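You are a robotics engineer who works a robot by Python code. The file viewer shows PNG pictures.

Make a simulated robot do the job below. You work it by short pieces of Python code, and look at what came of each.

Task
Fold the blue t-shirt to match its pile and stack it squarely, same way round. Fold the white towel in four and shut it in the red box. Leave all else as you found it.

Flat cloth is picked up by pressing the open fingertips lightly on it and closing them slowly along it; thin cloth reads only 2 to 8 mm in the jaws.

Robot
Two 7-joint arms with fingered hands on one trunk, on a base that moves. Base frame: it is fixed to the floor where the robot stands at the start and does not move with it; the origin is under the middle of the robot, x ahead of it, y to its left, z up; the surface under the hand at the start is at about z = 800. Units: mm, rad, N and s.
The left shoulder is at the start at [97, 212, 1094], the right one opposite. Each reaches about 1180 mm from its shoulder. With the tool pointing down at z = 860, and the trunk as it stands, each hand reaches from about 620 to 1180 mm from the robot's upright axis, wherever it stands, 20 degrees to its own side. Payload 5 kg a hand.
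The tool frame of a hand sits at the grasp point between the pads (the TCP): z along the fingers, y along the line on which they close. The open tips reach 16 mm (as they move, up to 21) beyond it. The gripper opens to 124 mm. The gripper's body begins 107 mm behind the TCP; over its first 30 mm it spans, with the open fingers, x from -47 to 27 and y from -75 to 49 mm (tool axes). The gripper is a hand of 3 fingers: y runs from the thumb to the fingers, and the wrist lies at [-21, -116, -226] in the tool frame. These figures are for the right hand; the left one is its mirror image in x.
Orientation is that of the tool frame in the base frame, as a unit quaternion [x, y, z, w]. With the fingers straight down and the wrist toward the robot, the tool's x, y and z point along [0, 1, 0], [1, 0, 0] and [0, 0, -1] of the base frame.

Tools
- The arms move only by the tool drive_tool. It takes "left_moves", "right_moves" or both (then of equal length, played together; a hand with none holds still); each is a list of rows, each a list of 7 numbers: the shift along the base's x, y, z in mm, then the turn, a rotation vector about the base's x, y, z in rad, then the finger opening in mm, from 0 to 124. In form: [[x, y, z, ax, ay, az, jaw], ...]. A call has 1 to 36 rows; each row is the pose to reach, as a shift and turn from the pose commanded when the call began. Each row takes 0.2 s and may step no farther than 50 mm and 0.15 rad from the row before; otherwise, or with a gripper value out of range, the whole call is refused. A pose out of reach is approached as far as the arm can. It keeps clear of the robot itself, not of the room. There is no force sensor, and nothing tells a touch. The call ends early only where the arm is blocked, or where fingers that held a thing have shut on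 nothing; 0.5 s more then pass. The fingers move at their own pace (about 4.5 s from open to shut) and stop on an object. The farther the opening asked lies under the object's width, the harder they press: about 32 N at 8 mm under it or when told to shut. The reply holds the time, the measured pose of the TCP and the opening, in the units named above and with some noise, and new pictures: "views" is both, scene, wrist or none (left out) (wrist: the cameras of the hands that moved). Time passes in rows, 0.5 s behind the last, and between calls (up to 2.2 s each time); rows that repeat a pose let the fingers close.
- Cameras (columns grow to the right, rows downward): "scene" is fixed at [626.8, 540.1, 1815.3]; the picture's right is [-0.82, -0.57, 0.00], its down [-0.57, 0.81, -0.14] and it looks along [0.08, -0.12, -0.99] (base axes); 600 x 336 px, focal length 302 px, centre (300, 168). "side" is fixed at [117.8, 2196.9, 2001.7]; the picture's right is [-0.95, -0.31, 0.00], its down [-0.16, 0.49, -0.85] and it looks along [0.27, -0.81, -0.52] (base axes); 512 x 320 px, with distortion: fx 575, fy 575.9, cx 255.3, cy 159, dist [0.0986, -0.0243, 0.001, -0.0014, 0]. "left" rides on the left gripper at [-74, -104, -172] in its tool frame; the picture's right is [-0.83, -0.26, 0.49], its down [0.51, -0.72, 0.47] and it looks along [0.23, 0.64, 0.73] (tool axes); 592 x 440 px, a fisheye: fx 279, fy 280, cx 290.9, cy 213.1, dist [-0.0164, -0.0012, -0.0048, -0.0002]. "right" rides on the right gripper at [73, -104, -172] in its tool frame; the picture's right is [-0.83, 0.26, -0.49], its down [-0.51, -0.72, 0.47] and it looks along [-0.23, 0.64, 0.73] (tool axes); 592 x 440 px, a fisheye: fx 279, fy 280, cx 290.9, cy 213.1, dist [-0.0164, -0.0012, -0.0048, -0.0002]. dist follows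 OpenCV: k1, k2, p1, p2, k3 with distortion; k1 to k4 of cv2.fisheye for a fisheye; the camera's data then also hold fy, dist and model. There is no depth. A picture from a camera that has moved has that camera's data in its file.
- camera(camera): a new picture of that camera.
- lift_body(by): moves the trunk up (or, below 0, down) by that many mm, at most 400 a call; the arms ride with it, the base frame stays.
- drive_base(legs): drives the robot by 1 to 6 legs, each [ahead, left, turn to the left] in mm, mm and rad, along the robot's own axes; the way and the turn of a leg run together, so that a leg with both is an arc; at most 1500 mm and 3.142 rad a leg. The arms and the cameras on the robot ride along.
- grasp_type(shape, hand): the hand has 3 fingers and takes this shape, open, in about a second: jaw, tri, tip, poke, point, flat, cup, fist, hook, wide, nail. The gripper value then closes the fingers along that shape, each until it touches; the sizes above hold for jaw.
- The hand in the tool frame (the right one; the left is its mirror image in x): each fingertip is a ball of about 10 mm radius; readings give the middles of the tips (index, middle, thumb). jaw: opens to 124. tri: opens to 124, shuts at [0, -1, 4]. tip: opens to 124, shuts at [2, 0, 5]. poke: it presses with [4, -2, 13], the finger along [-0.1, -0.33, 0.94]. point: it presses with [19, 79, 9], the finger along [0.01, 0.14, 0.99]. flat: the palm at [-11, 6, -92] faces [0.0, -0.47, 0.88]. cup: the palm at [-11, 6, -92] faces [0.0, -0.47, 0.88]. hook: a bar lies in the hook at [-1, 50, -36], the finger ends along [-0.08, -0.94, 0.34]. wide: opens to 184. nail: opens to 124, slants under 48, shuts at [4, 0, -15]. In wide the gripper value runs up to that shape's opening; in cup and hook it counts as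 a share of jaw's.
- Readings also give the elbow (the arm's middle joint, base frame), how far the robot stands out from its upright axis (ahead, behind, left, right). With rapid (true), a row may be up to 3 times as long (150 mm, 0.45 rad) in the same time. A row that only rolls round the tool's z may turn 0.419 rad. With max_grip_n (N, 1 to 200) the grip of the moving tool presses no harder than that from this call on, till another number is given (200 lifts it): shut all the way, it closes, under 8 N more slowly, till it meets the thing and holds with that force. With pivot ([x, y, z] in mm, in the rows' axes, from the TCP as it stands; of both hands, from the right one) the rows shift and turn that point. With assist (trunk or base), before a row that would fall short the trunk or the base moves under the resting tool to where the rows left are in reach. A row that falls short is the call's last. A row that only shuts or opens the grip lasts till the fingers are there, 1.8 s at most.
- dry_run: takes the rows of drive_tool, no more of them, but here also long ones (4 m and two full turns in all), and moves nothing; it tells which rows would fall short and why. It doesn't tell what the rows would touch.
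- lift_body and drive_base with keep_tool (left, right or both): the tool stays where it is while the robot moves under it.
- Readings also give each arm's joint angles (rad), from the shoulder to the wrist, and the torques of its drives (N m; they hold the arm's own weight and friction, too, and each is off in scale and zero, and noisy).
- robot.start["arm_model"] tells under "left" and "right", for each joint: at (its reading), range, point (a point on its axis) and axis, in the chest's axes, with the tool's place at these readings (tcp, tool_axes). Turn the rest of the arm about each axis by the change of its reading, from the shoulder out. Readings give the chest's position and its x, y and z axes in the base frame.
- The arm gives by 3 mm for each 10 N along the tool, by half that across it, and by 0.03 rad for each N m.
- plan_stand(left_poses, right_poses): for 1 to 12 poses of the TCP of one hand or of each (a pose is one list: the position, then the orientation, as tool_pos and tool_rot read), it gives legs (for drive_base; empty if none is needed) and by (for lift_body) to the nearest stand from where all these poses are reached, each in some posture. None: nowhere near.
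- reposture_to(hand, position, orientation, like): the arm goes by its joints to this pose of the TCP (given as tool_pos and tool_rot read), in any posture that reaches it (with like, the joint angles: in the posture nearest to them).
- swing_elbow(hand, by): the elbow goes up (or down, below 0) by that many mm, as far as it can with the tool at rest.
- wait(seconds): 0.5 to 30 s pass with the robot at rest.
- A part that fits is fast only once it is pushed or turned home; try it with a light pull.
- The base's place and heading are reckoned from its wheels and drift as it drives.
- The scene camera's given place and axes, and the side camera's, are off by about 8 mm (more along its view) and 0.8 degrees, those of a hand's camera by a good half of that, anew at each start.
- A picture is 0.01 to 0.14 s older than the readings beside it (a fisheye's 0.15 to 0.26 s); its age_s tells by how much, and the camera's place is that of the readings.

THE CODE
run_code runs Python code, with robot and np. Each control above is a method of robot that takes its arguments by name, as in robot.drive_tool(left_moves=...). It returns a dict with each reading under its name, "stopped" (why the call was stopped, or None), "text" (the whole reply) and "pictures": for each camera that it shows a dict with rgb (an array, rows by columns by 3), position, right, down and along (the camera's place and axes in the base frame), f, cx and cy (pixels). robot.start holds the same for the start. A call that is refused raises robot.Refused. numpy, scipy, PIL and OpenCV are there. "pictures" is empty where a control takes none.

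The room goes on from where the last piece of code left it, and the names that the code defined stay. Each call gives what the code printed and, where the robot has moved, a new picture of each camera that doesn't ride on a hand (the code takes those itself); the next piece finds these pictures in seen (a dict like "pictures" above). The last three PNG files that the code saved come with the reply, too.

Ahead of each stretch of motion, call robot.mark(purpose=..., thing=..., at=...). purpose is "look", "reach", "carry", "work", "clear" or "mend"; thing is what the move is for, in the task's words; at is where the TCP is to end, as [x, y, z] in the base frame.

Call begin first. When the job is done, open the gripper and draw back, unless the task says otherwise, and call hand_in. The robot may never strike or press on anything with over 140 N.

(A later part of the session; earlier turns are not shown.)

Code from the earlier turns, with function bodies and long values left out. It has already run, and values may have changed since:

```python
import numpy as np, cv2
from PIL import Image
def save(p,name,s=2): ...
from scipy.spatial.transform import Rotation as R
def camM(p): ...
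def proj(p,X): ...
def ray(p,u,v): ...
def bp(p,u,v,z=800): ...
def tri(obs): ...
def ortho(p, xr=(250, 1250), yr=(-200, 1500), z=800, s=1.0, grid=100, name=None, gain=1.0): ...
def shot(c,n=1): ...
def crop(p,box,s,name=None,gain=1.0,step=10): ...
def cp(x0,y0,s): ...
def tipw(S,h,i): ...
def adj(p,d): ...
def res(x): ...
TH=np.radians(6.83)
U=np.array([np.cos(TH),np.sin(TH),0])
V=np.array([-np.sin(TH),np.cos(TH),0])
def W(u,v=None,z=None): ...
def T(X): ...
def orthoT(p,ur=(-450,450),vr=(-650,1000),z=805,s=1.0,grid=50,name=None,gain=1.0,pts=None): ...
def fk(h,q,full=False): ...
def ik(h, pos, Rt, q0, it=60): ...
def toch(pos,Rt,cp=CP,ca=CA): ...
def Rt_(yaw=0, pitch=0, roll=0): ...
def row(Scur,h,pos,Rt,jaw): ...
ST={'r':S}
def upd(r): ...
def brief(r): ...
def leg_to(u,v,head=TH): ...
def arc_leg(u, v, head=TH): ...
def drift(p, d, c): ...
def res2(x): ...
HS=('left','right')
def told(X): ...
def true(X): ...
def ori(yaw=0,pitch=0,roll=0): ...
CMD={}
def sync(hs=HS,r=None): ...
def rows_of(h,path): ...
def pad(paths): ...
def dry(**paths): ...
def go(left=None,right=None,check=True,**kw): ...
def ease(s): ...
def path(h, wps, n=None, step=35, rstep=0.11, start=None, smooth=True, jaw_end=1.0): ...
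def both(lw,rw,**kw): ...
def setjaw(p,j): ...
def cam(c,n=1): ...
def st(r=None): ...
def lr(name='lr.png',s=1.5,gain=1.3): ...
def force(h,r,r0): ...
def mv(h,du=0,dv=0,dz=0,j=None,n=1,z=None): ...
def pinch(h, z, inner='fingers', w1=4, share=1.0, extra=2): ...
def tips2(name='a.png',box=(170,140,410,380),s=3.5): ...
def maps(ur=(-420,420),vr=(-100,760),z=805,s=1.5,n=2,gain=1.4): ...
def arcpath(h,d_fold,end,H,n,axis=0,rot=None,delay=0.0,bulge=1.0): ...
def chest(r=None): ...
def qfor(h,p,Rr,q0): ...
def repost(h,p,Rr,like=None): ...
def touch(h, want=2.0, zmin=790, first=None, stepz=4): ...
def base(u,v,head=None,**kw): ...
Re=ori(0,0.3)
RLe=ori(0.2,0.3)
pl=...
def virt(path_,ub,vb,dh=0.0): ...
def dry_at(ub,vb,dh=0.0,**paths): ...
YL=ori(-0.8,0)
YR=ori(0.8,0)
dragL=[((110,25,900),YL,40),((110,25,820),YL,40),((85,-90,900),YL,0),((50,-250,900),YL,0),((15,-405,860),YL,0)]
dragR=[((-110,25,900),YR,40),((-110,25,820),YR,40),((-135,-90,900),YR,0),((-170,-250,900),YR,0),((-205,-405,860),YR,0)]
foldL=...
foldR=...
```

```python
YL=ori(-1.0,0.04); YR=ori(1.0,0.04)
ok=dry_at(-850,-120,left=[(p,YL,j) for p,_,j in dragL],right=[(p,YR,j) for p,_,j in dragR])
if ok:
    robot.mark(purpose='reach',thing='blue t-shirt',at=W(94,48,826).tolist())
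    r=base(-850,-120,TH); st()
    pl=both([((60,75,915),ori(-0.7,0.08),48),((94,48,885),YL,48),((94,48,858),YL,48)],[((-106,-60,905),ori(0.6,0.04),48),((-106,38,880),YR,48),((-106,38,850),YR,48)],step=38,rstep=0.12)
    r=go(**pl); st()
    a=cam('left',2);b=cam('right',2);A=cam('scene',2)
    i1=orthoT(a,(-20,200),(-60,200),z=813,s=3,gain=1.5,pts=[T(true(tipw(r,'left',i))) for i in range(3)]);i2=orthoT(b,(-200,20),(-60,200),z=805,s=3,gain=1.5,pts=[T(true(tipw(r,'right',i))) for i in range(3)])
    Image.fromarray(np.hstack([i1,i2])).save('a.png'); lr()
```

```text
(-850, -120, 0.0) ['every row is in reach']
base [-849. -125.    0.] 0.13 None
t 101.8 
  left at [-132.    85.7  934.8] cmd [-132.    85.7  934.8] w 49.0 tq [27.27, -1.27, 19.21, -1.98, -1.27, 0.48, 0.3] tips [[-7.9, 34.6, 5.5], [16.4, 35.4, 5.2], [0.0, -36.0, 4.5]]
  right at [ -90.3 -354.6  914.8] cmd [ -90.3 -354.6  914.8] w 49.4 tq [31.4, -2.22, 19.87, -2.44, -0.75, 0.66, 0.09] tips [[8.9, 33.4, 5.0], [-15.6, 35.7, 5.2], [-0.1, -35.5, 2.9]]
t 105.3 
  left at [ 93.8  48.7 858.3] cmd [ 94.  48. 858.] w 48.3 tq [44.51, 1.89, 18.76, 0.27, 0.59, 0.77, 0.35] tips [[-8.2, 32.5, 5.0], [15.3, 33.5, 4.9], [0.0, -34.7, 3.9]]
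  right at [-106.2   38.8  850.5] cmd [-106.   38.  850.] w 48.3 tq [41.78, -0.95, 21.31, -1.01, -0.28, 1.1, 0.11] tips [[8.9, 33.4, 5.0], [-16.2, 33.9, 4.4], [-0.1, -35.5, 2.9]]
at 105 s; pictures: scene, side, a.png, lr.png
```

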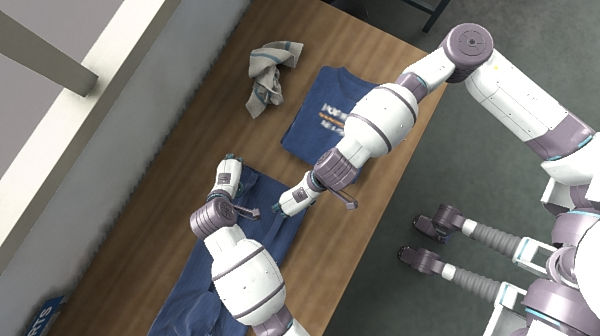

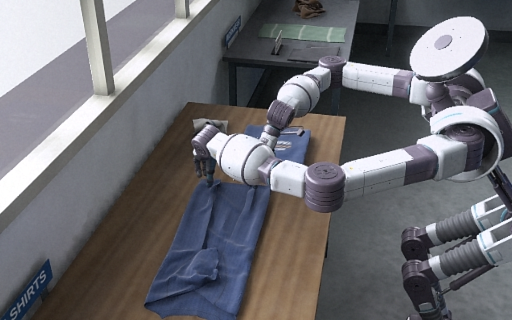

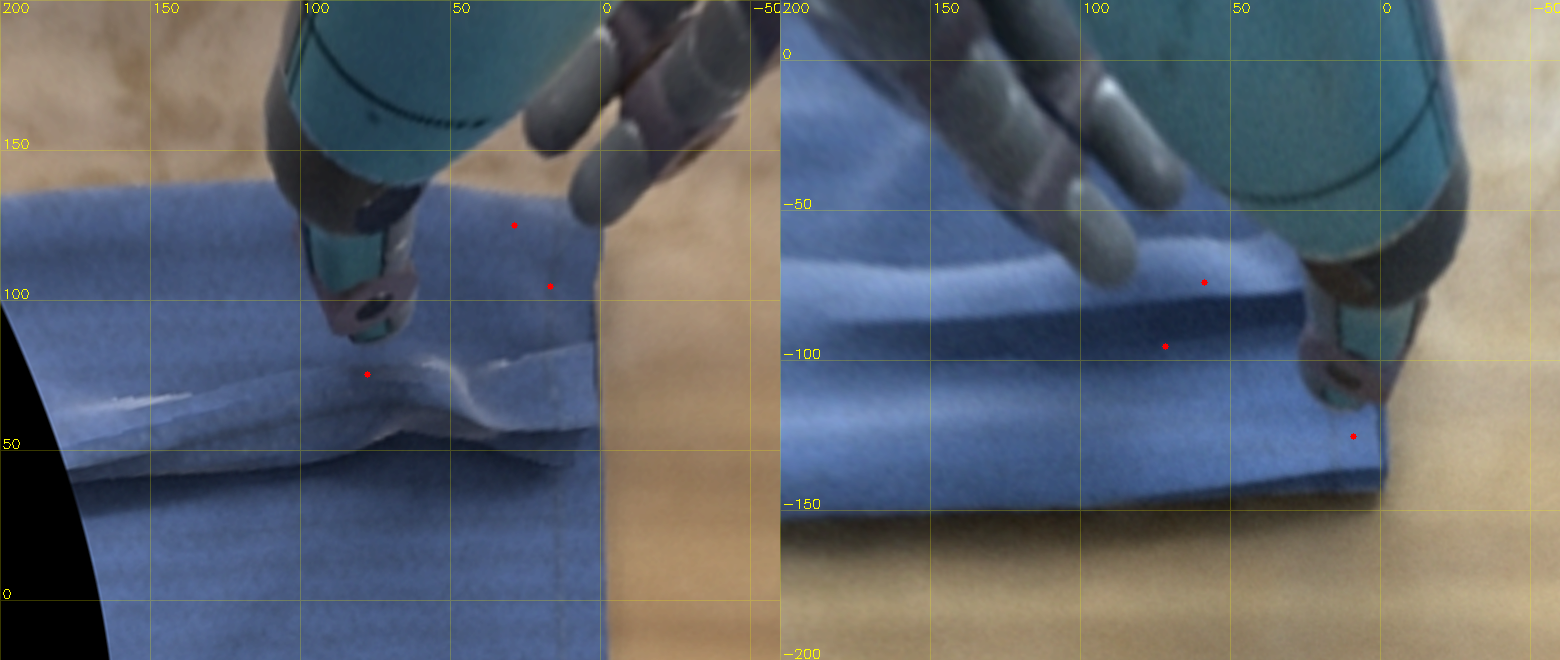

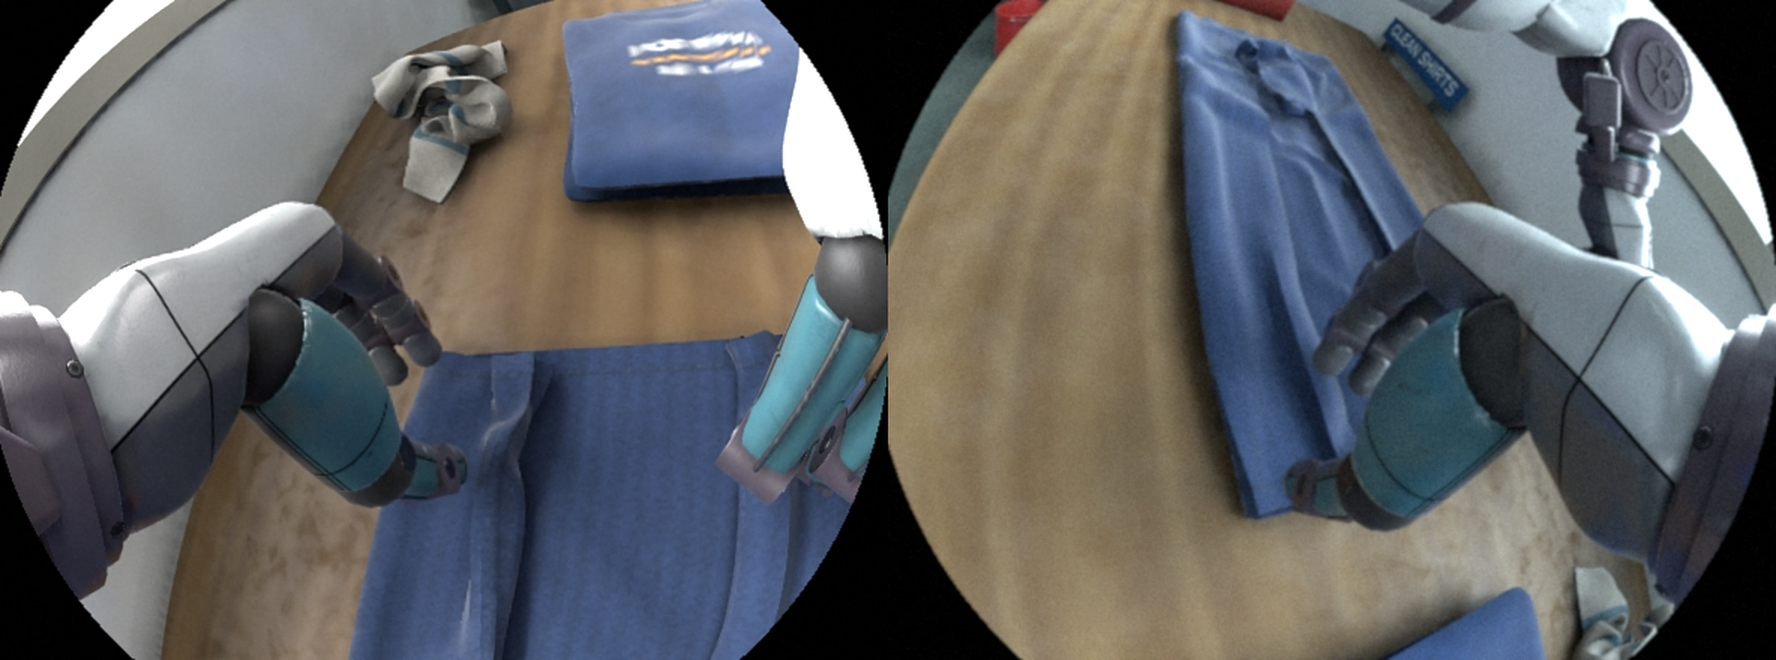

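```python
pl=both([((97,44,835),YL,48),((97,44,825),YL,48)],[((-111,37,825),YR,48),((-111,37,814),YR,48)],n=4)
r=go(**pl,check=False); st()
def give(h): r=ST['r']; return T(true(r[h+'_tool_pos']))[2]-CMD[h][0][2]
def zfor(h,want=3.5): return CMD[h][0][2]+give(h)-want
print({h:give(h) for h in HS})
if min(give(h) for h in HS)>1.0:
    r=go(left=pinch('left',zfor('left'),'thumb',share=1.0),right=pinch('right',zfor('right'),'fingers',share=1.0),check=False); st()
a,b=tips2()
```

```text
t 106.7 
  left at [ 96.6  44.9 828.7] cmd [ 97.  44. 825.] w 48.3 tq [42.81, 1.27, 15.17, -0.56, 0.39, 0.42, 0.24] tips [[-8.2, 32.5, 5.0], [15.3, 33.5, 4.9], [0.5, -34.6, 3.3]]
  right at [-111.5   37.5  817.7] cmd [-111.   37.  814.] w 48.3 tq [37.26, -1.17, 16.9, -0.64, -0.05, 0.49, -0.07] tips [[8.9, 33.4, 5.0], [-16.2, 33.9, 4.4], [0.3, -33.9, 2.5]]
{'left': np.float64(3.7000000000000455), 'right': np.float64(3.7000000000000455)}
t 109.4 
  left at [ 84.2  63.1 827.6] cmd [ 85.1  62.5 825.2] w 6.8 tq [40.48, 1.24, 16.23, -0.37, 0.31, 0.26, 0.11] tips [[-9.9, 14.2, 4.2], [15.5, 12.1, 3.9], [-3.4, -7.4, 1.0]]
  right at [-100.1   56.1  816.1] cmd [-99.1  55.5 814.2] w 6.1 tq [39.28, -0.34, 18.92, -0.59, -0.33, 0.78, -0.06] tips [[7.8, 13.0, 4.7], [-15.7, 8.5, 2.1], [0.6, -5.8, 0.0]]
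at 109 s; pictures: scene, side, a.png
```

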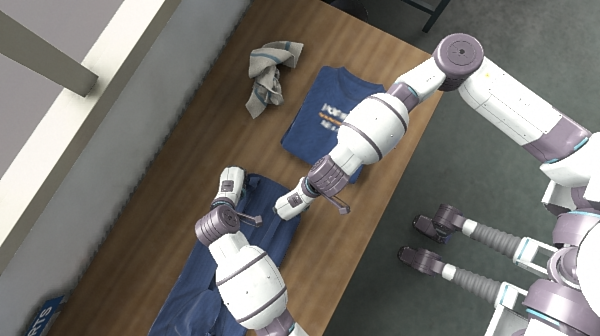

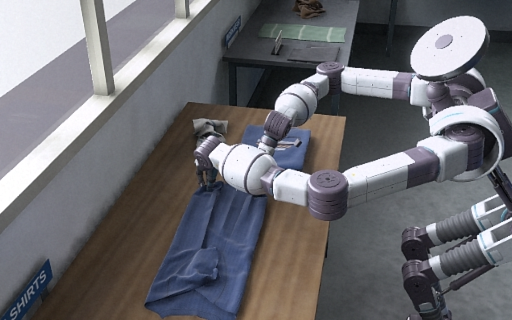

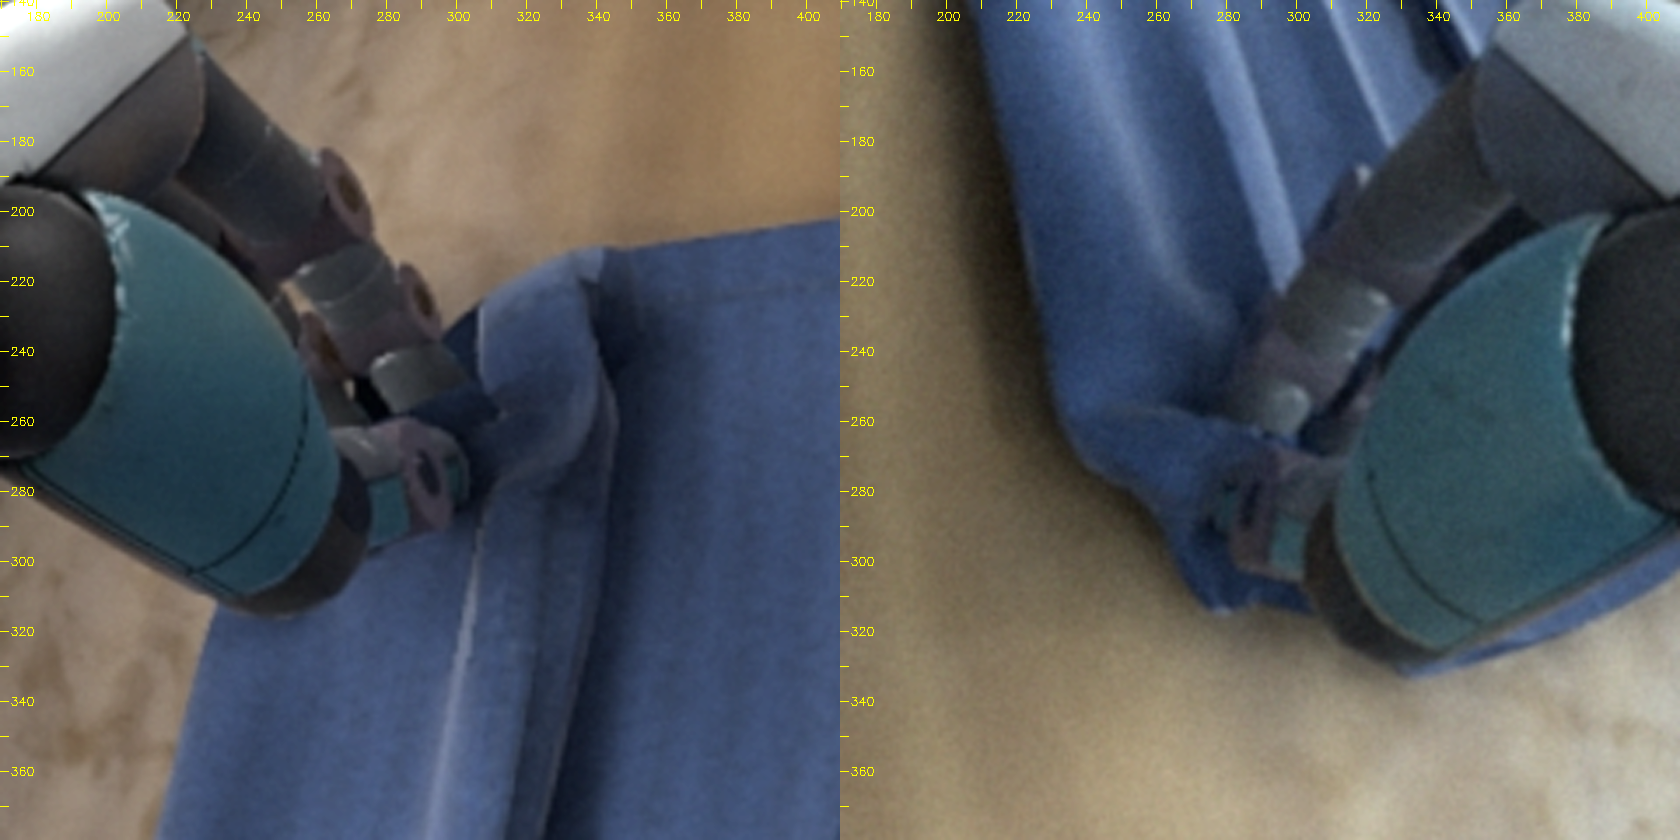

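```python
def shifted(h,ds,rot=None):
    p,Rr,j=CMD[h]; return [(p+np.array(d,float),rot or Rr,0) for d in ds]
ds=[(-5,-22,55),(-22,-110,100),(-62,-290,100),(-84,-385,75)]
pl=both(shifted('left',[(a_,b_+b_*0.012,c_) for a_,b_,c_ in ds]),shifted('right',[(a_,b_-b_*0.005,c_) for a_,b_,c_ in ds]),step=30)
robot.mark(purpose='carry',thing='blue t-shirt',at=W(-9,-372,866).tolist())
r=go(**pl); st()
A,B=maps(ur=(-320,250),vr=(-520,400),s=1.6,z=815); a,b=lr(gain=1.4)
```

```text
t 113.8 
  left at [   1.1 -326.6  900.1] cmd [   1.1 -327.1  900.2] w 4.6 tq [45.84, 1.09, 20.12, -2.48, 0.11, 1.17, 0.36] tips [[-3.0, 13.4, 4.9], [15.6, 10.2, 4.4], [0.5, -8.2, 1.4]]
  right at [-182.9 -326.2  889.3] cmd [-183.1 -327.6  889.2] w 0.0 tq [27.14, 1.15, 19.24, -1.98, 0.21, 0.9, 0.08] tips [[8.9, 8.5, 3.8], [-17.7, 10.6, 5.7], [-4.1, -2.8, -0.5]]
at 114 s; pictures: scene, side, m1.png, m2.png, lr.png
```

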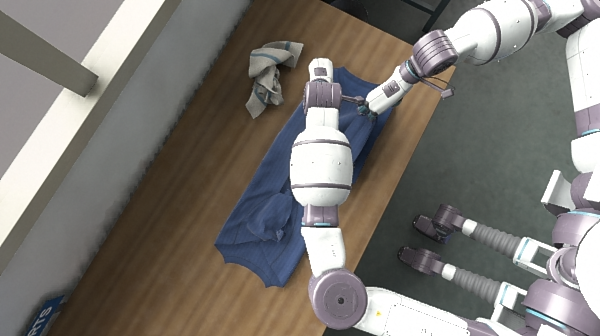

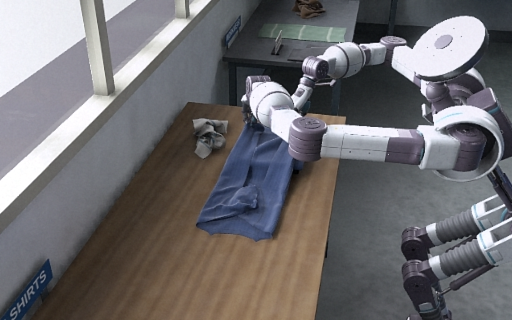

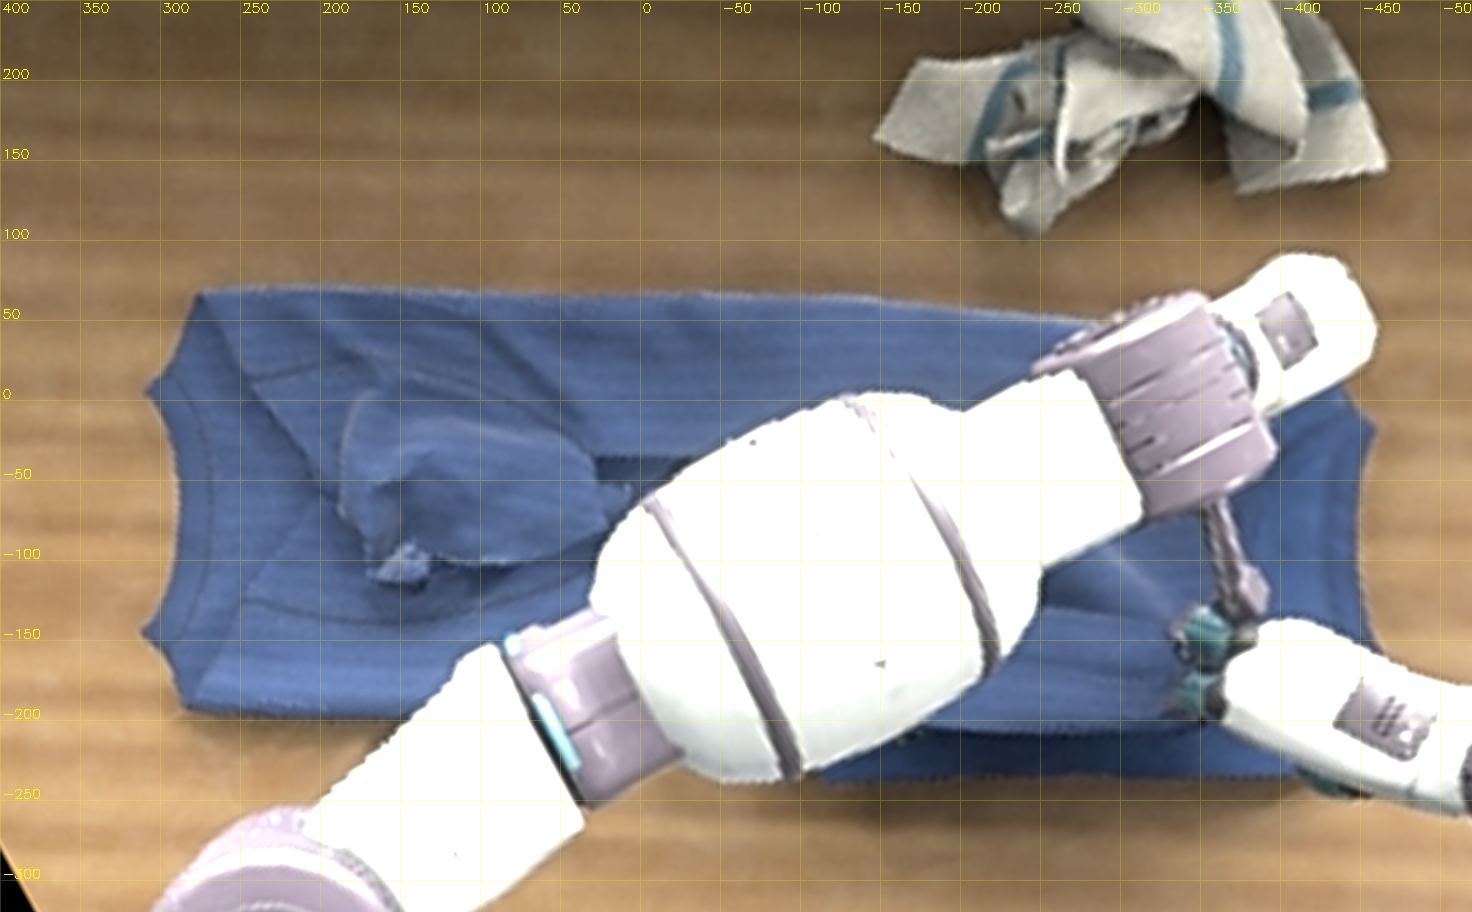

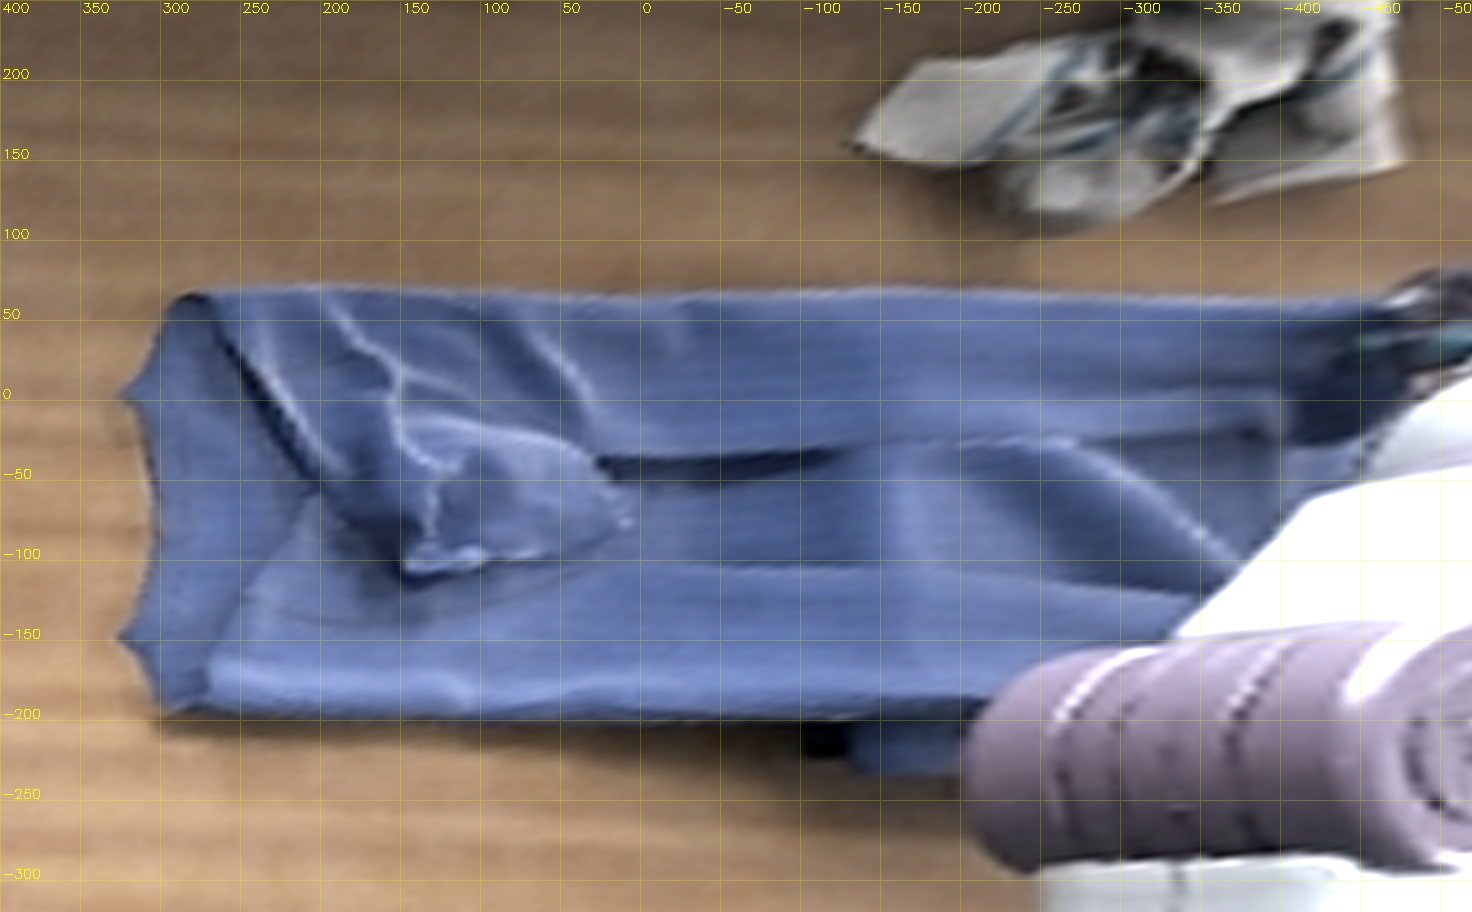

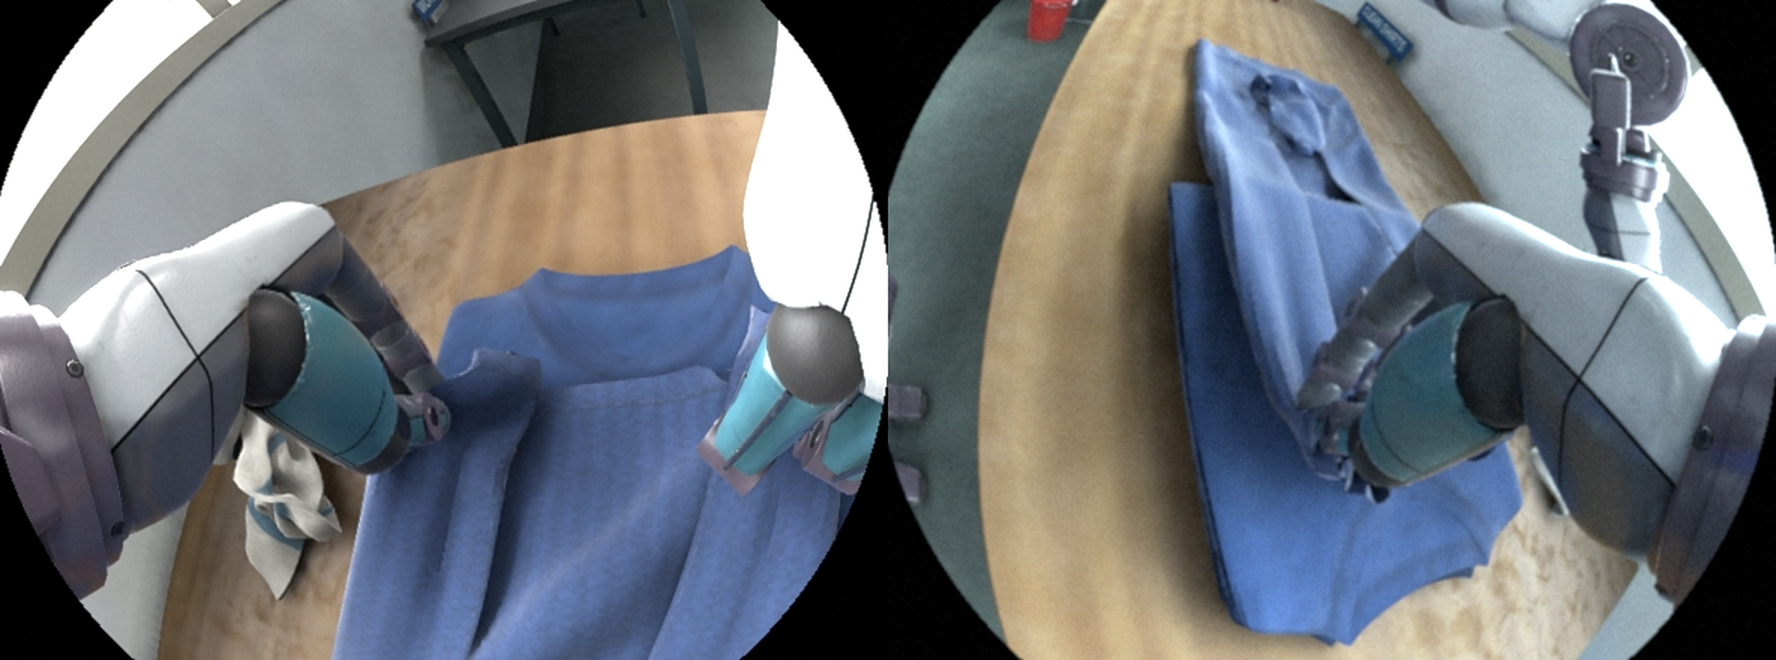

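```python
ds=[(-30,-20,5),(-62,-42,5)]
r=go(**both(shifted('left',ds),shifted('right',ds),step=20)); st()
A,B=maps(ur=(-320,250),vr=(-520,400),s=1.6,z=825); a,b=lr(gain=1.4)
```

```text
t 115.4 
  left at [ -60.4 -368.2  905.8] cmd [ -60.9 -369.1  905.2] w 4.6 tq [43.83, 0.29, 20.74, -3.41, -0.23, 1.04, 0.21] tips [[-3.0, 13.4, 4.9], [15.6, 10.2, 4.4], [0.5, -8.2, 1.4]]
  right at [-245.3 -368.6  894.4] cmd [-245.1 -369.6  894.2] w 0.0 tq [21.37, 1.65, 18.59, -2.3, 0.39, 0.9, 0.05] tips [[8.9, 8.5, 3.8], [-17.7, 10.6, 5.7], [-4.1, -2.8, -0.5]]
at 116 s; pictures: scene, side, m1.png, m2.png, lr.png
```

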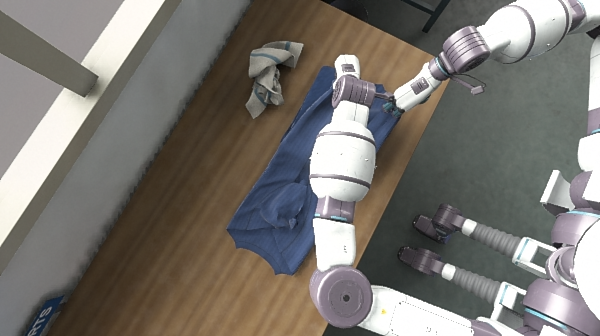

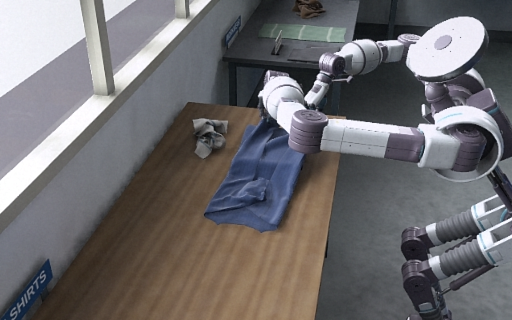

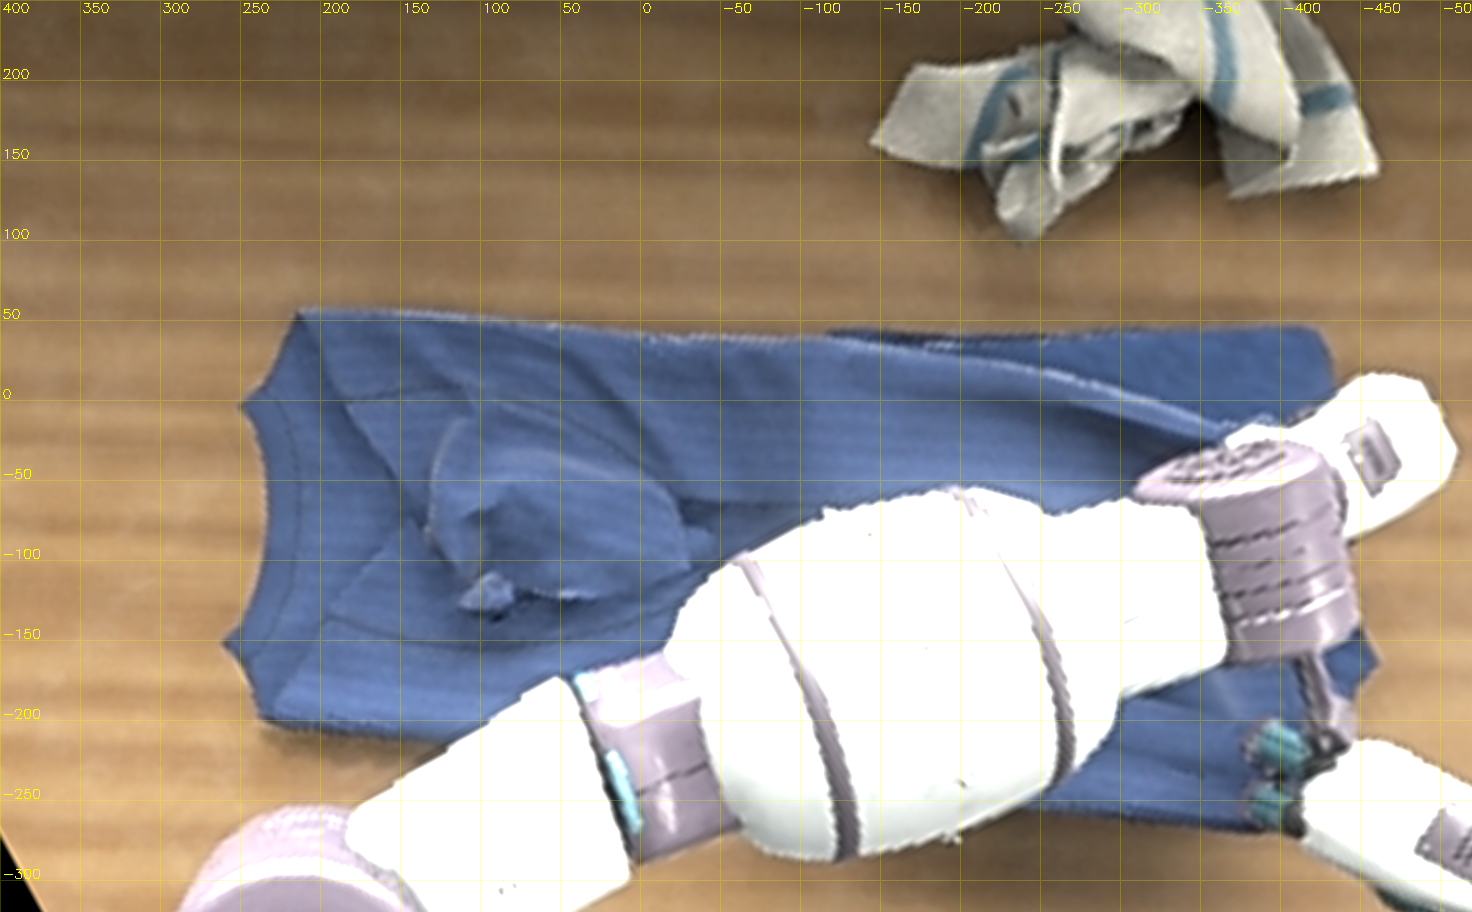

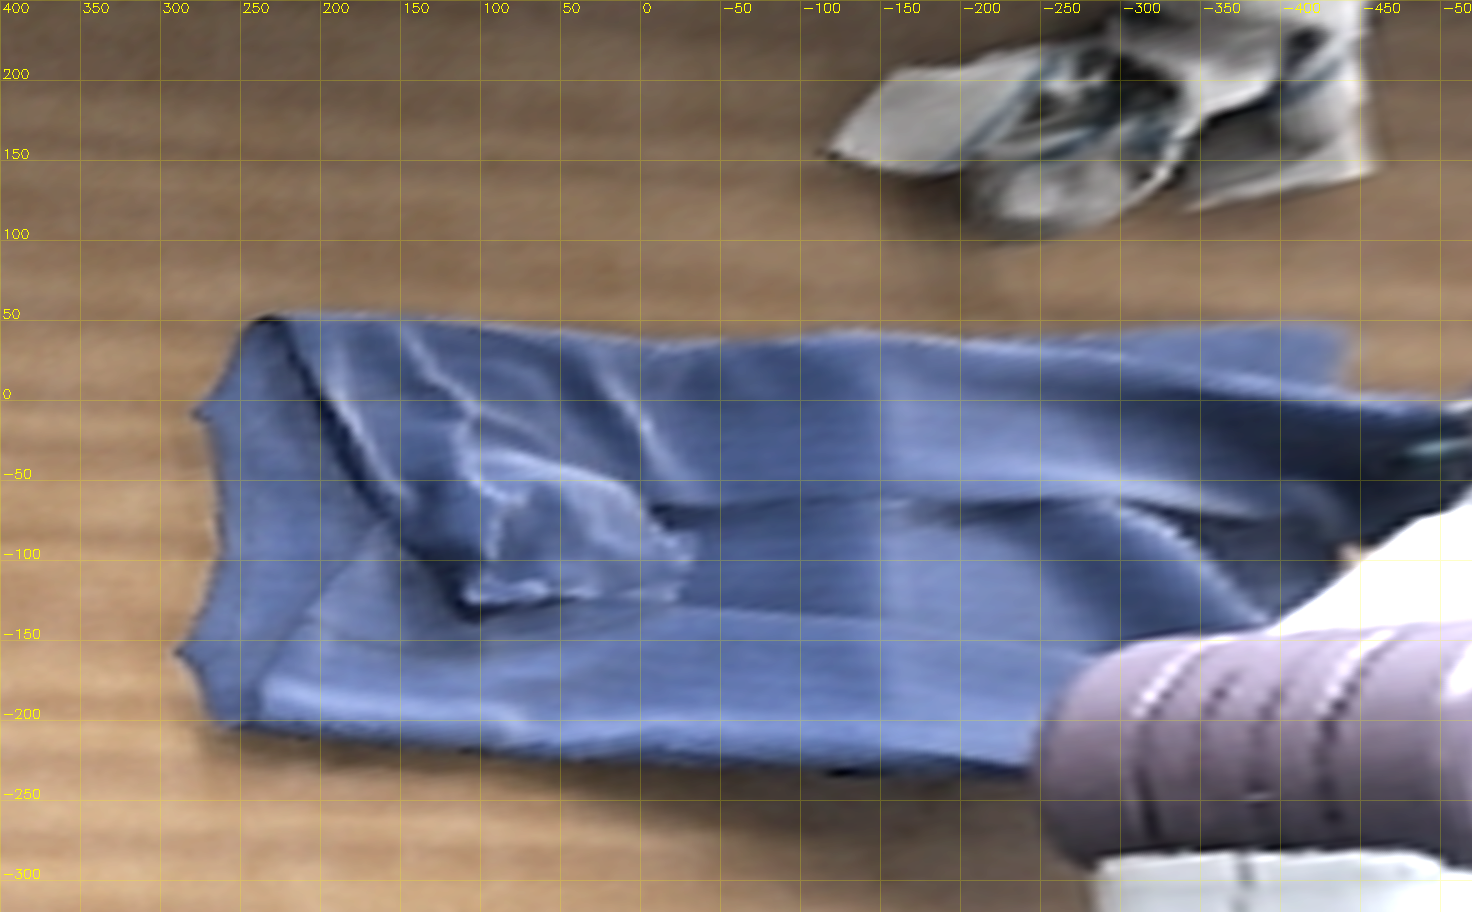

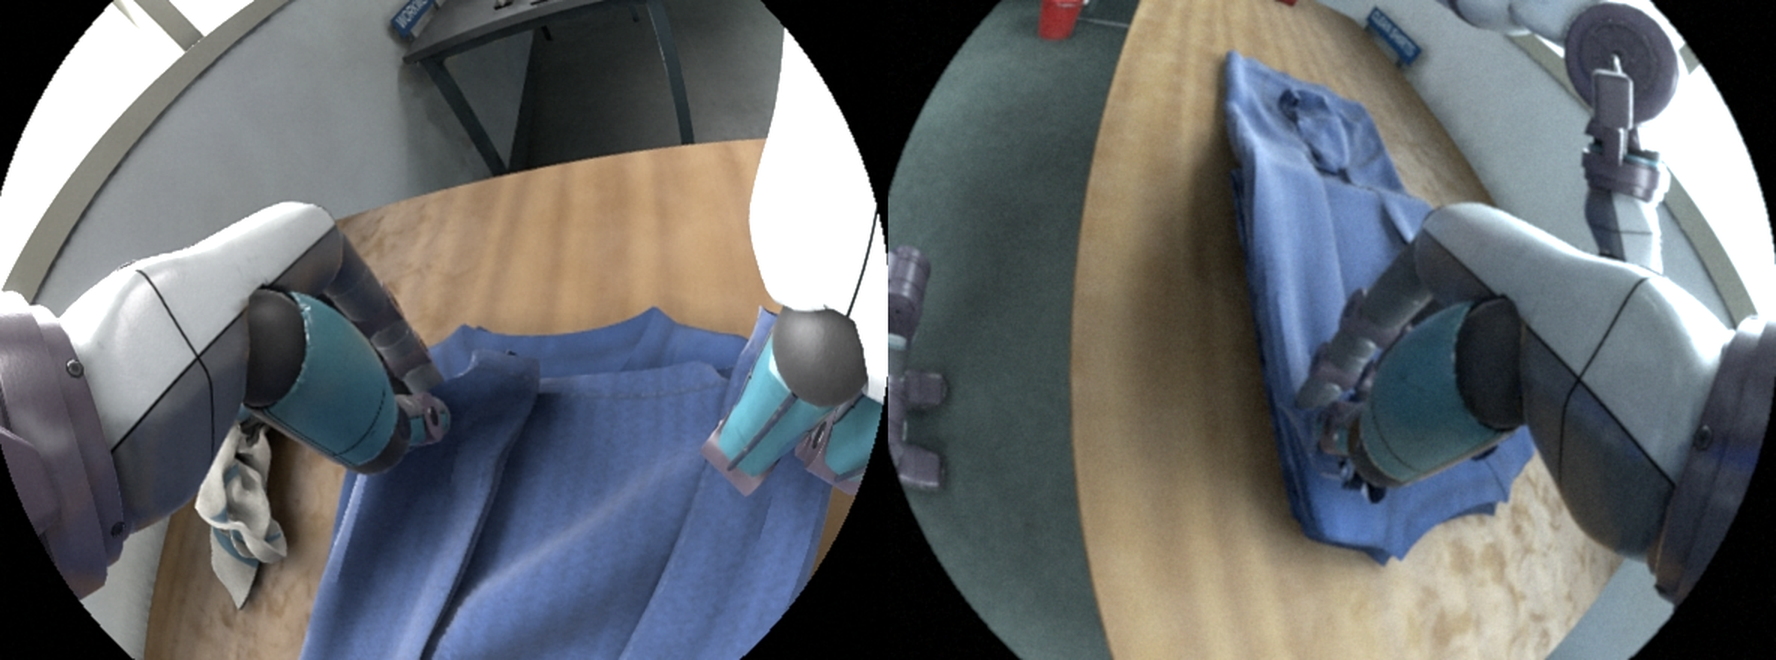

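```python
pl=both([((-22,-374,895),YL,0),((-5,-379,868),YL,0)],[((-208,-375,884),YR,0),((-193,-381,856),YR,0)],step=18)
r=go(**pl); st()
A,B=maps(ur=(-320,250),vr=(-520,400),s=1.6,z=840); a,b=lr(gain=1.4)
```

```text
t 118.1 
  left at [  -4.7 -378.6  868.3] cmd [  -5. -379.  868.] w 4.6 tq [45.07, 0.41, 18.39, -1.72, -0.05, 1.12, 0.29] tips [[-3.0, 13.4, 4.9], [15.6, 10.2, 4.4], [0.5, -8.2, 1.4]]
  right at [-193.6 -379.3  857.6] cmd [-193. -381.  856.] w 0.0 tq [22.37, 4.22, 17.18, -2.1, -0.09, 0.47, -0.13] tips [[8.9, 8.5, 3.8], [-17.7, 10.6, 5.7], [-4.1, -2.8, -0.5]]
at 118 s; pictures: scene, side, m1.png, m2.png, lr.png
```

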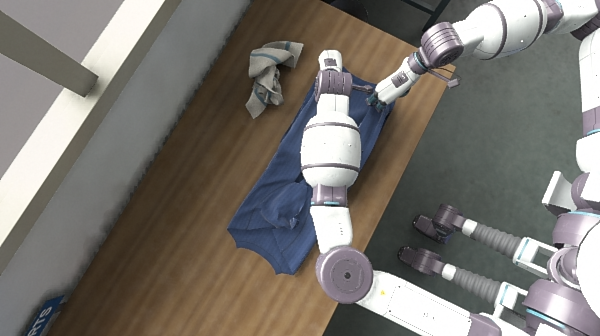

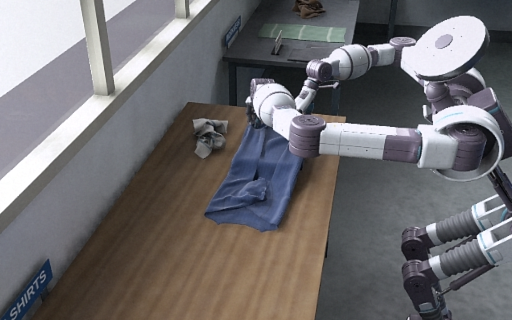

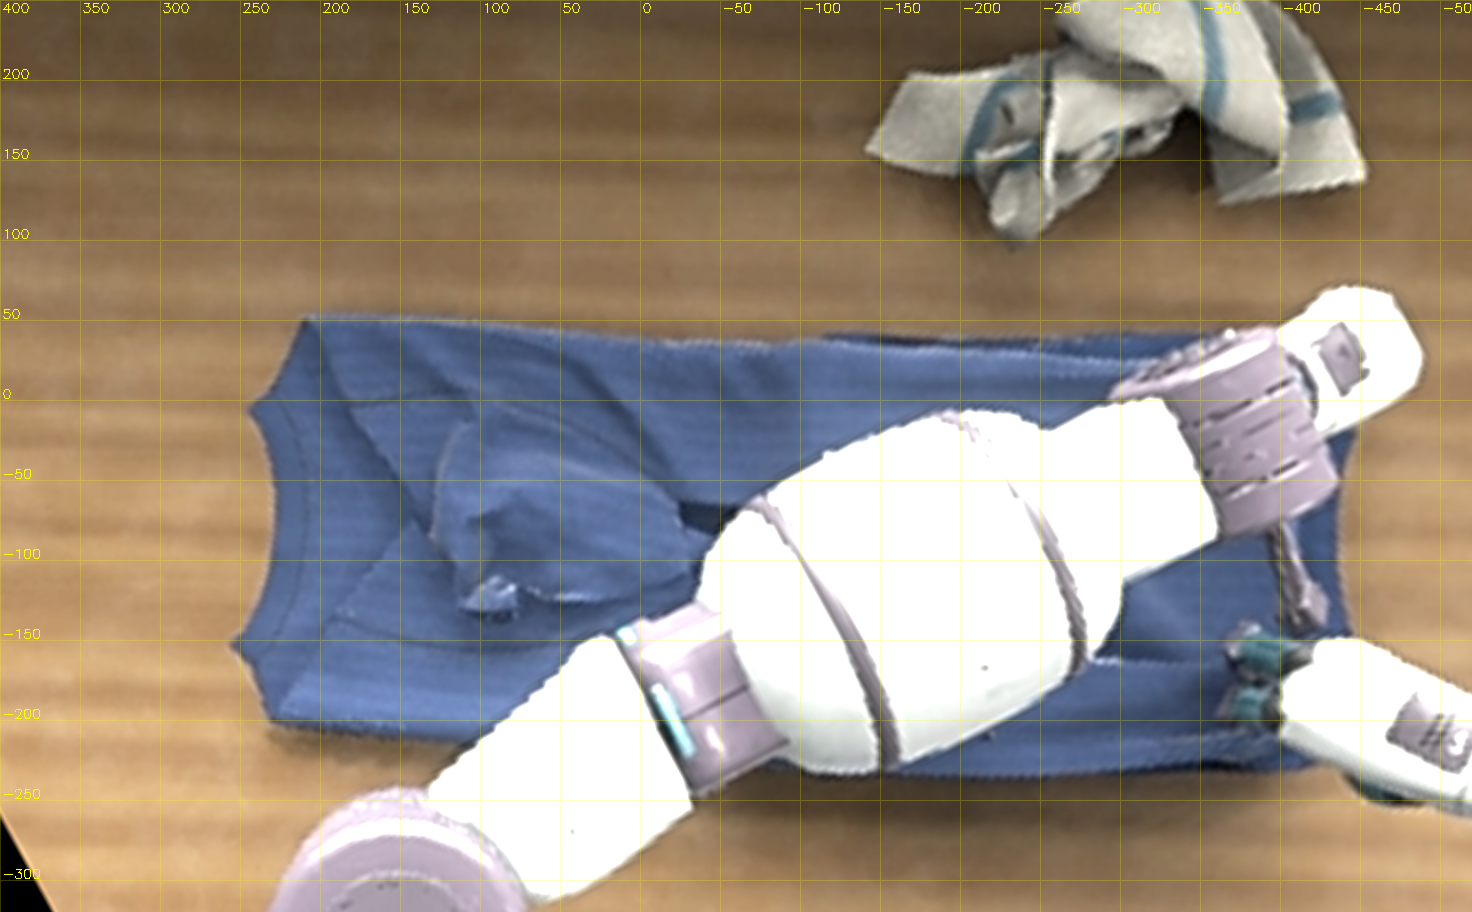

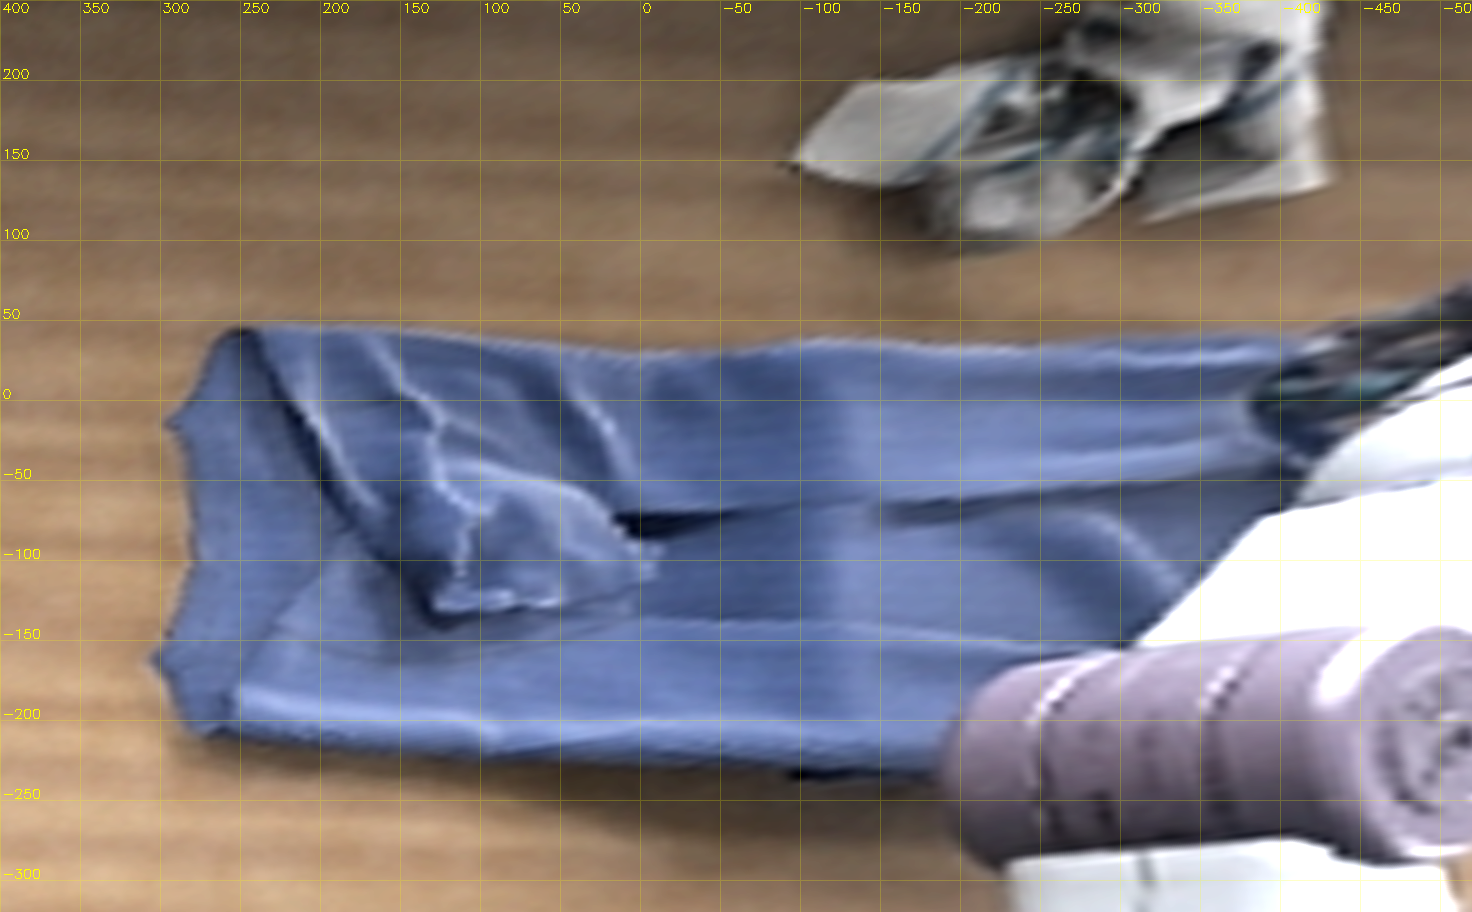

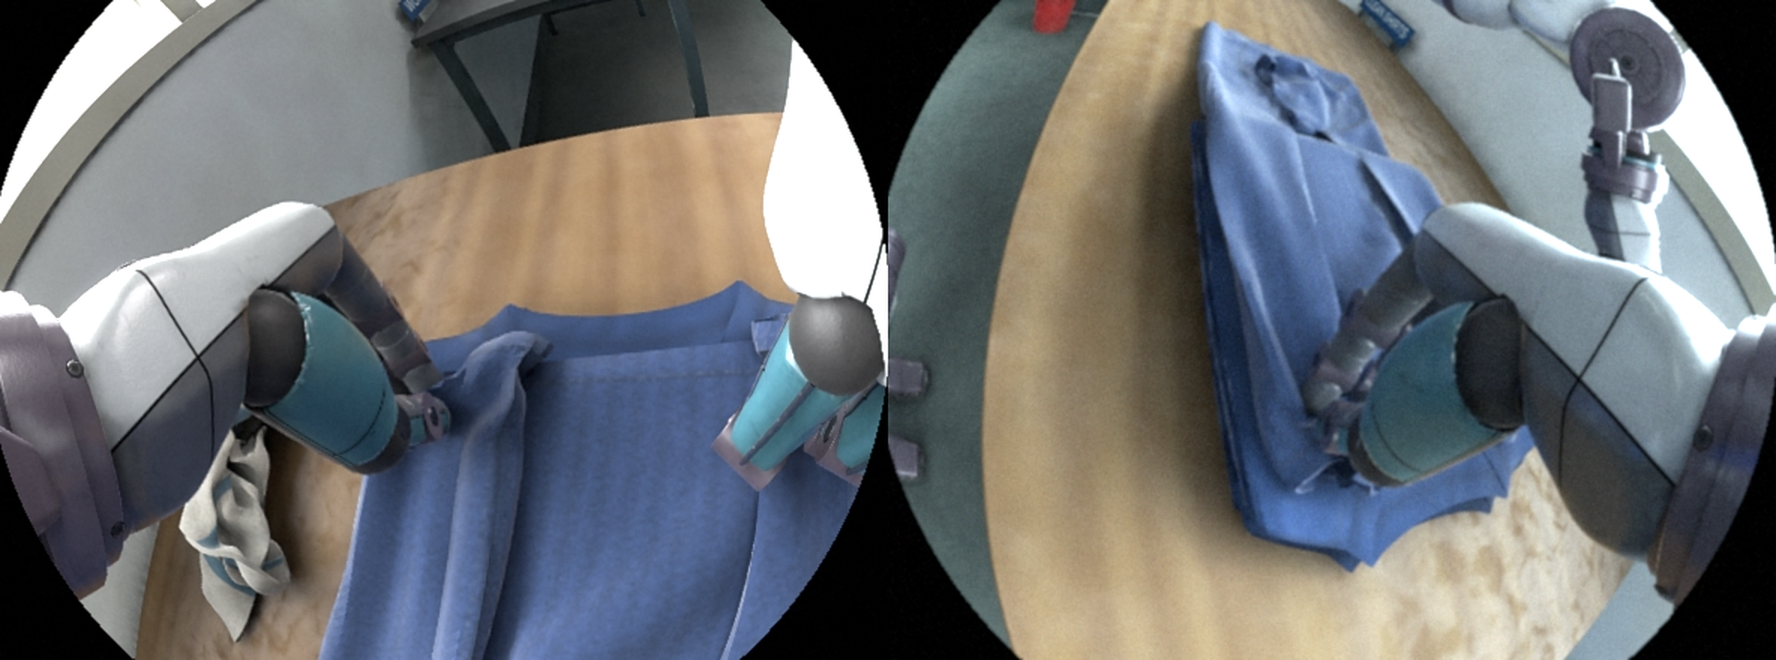

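```python
def unpinch(h,inner,w=42,dz=0,n=7,share=1.0):
    p,Rr,j=CMD[h]; y=Rr.apply([0,1,0]); yT=np.array([y@U,y@V,0]); yT/=np.linalg.norm(yT)
    sg={'fingers':-1,'thumb':1,'none':0}[inner]*share
    return [(p+sg*yT*(w-4)*k/n/2+[0,0,dz],Rr,max(13,4+(w-4)*k/n)) for k in range(1,n+1)]
robot.mark(purpose='clear',thing='blue t-shirt',at=W(5,-395,910).tolist())
pl=dict(left=unpinch('left','thumb',dz=-1),right=unpinch('right','fingers',dz=1))
for h in HS:
    q=pl[h][-1]; pl[h]+=[(q[0]+[0,0,d],q[1],46) for d in (12,32,52)]
r=go(**pl); st()
A=cam('scene',3); orthoT(A,(-260,120),(60,320),z=808,s=4,grid=20,gain=1.6,name='a.png'); a,b=lr(gain=1.4)
```

```text
t 121.2 
  left at [   5.7 -394.5  919.4] cmd [   5.3 -395.   919. ] w 46.7 tq [46.48, 1.06, 18.59, -2.37, -0.15, 1.03, 0.1] tips [[-9.4, 33.6, 5.2], [16.6, 33.1, 4.7], [0.0, -34.2, 3.4]]
  right at [-203.2 -396.3  909. ] cmd [-203.3 -397.   909. ] w 46.4 tq [22.73, 1.19, 19.2, -2.16, 0.51, 1.05, 0.08] tips [[9.0, 32.2, 4.9], [-15.7, 32.5, 5.3], [0.1, -33.4, 3.5]]
at 121 s; pictures: scene, side, a.png, lr.png
```

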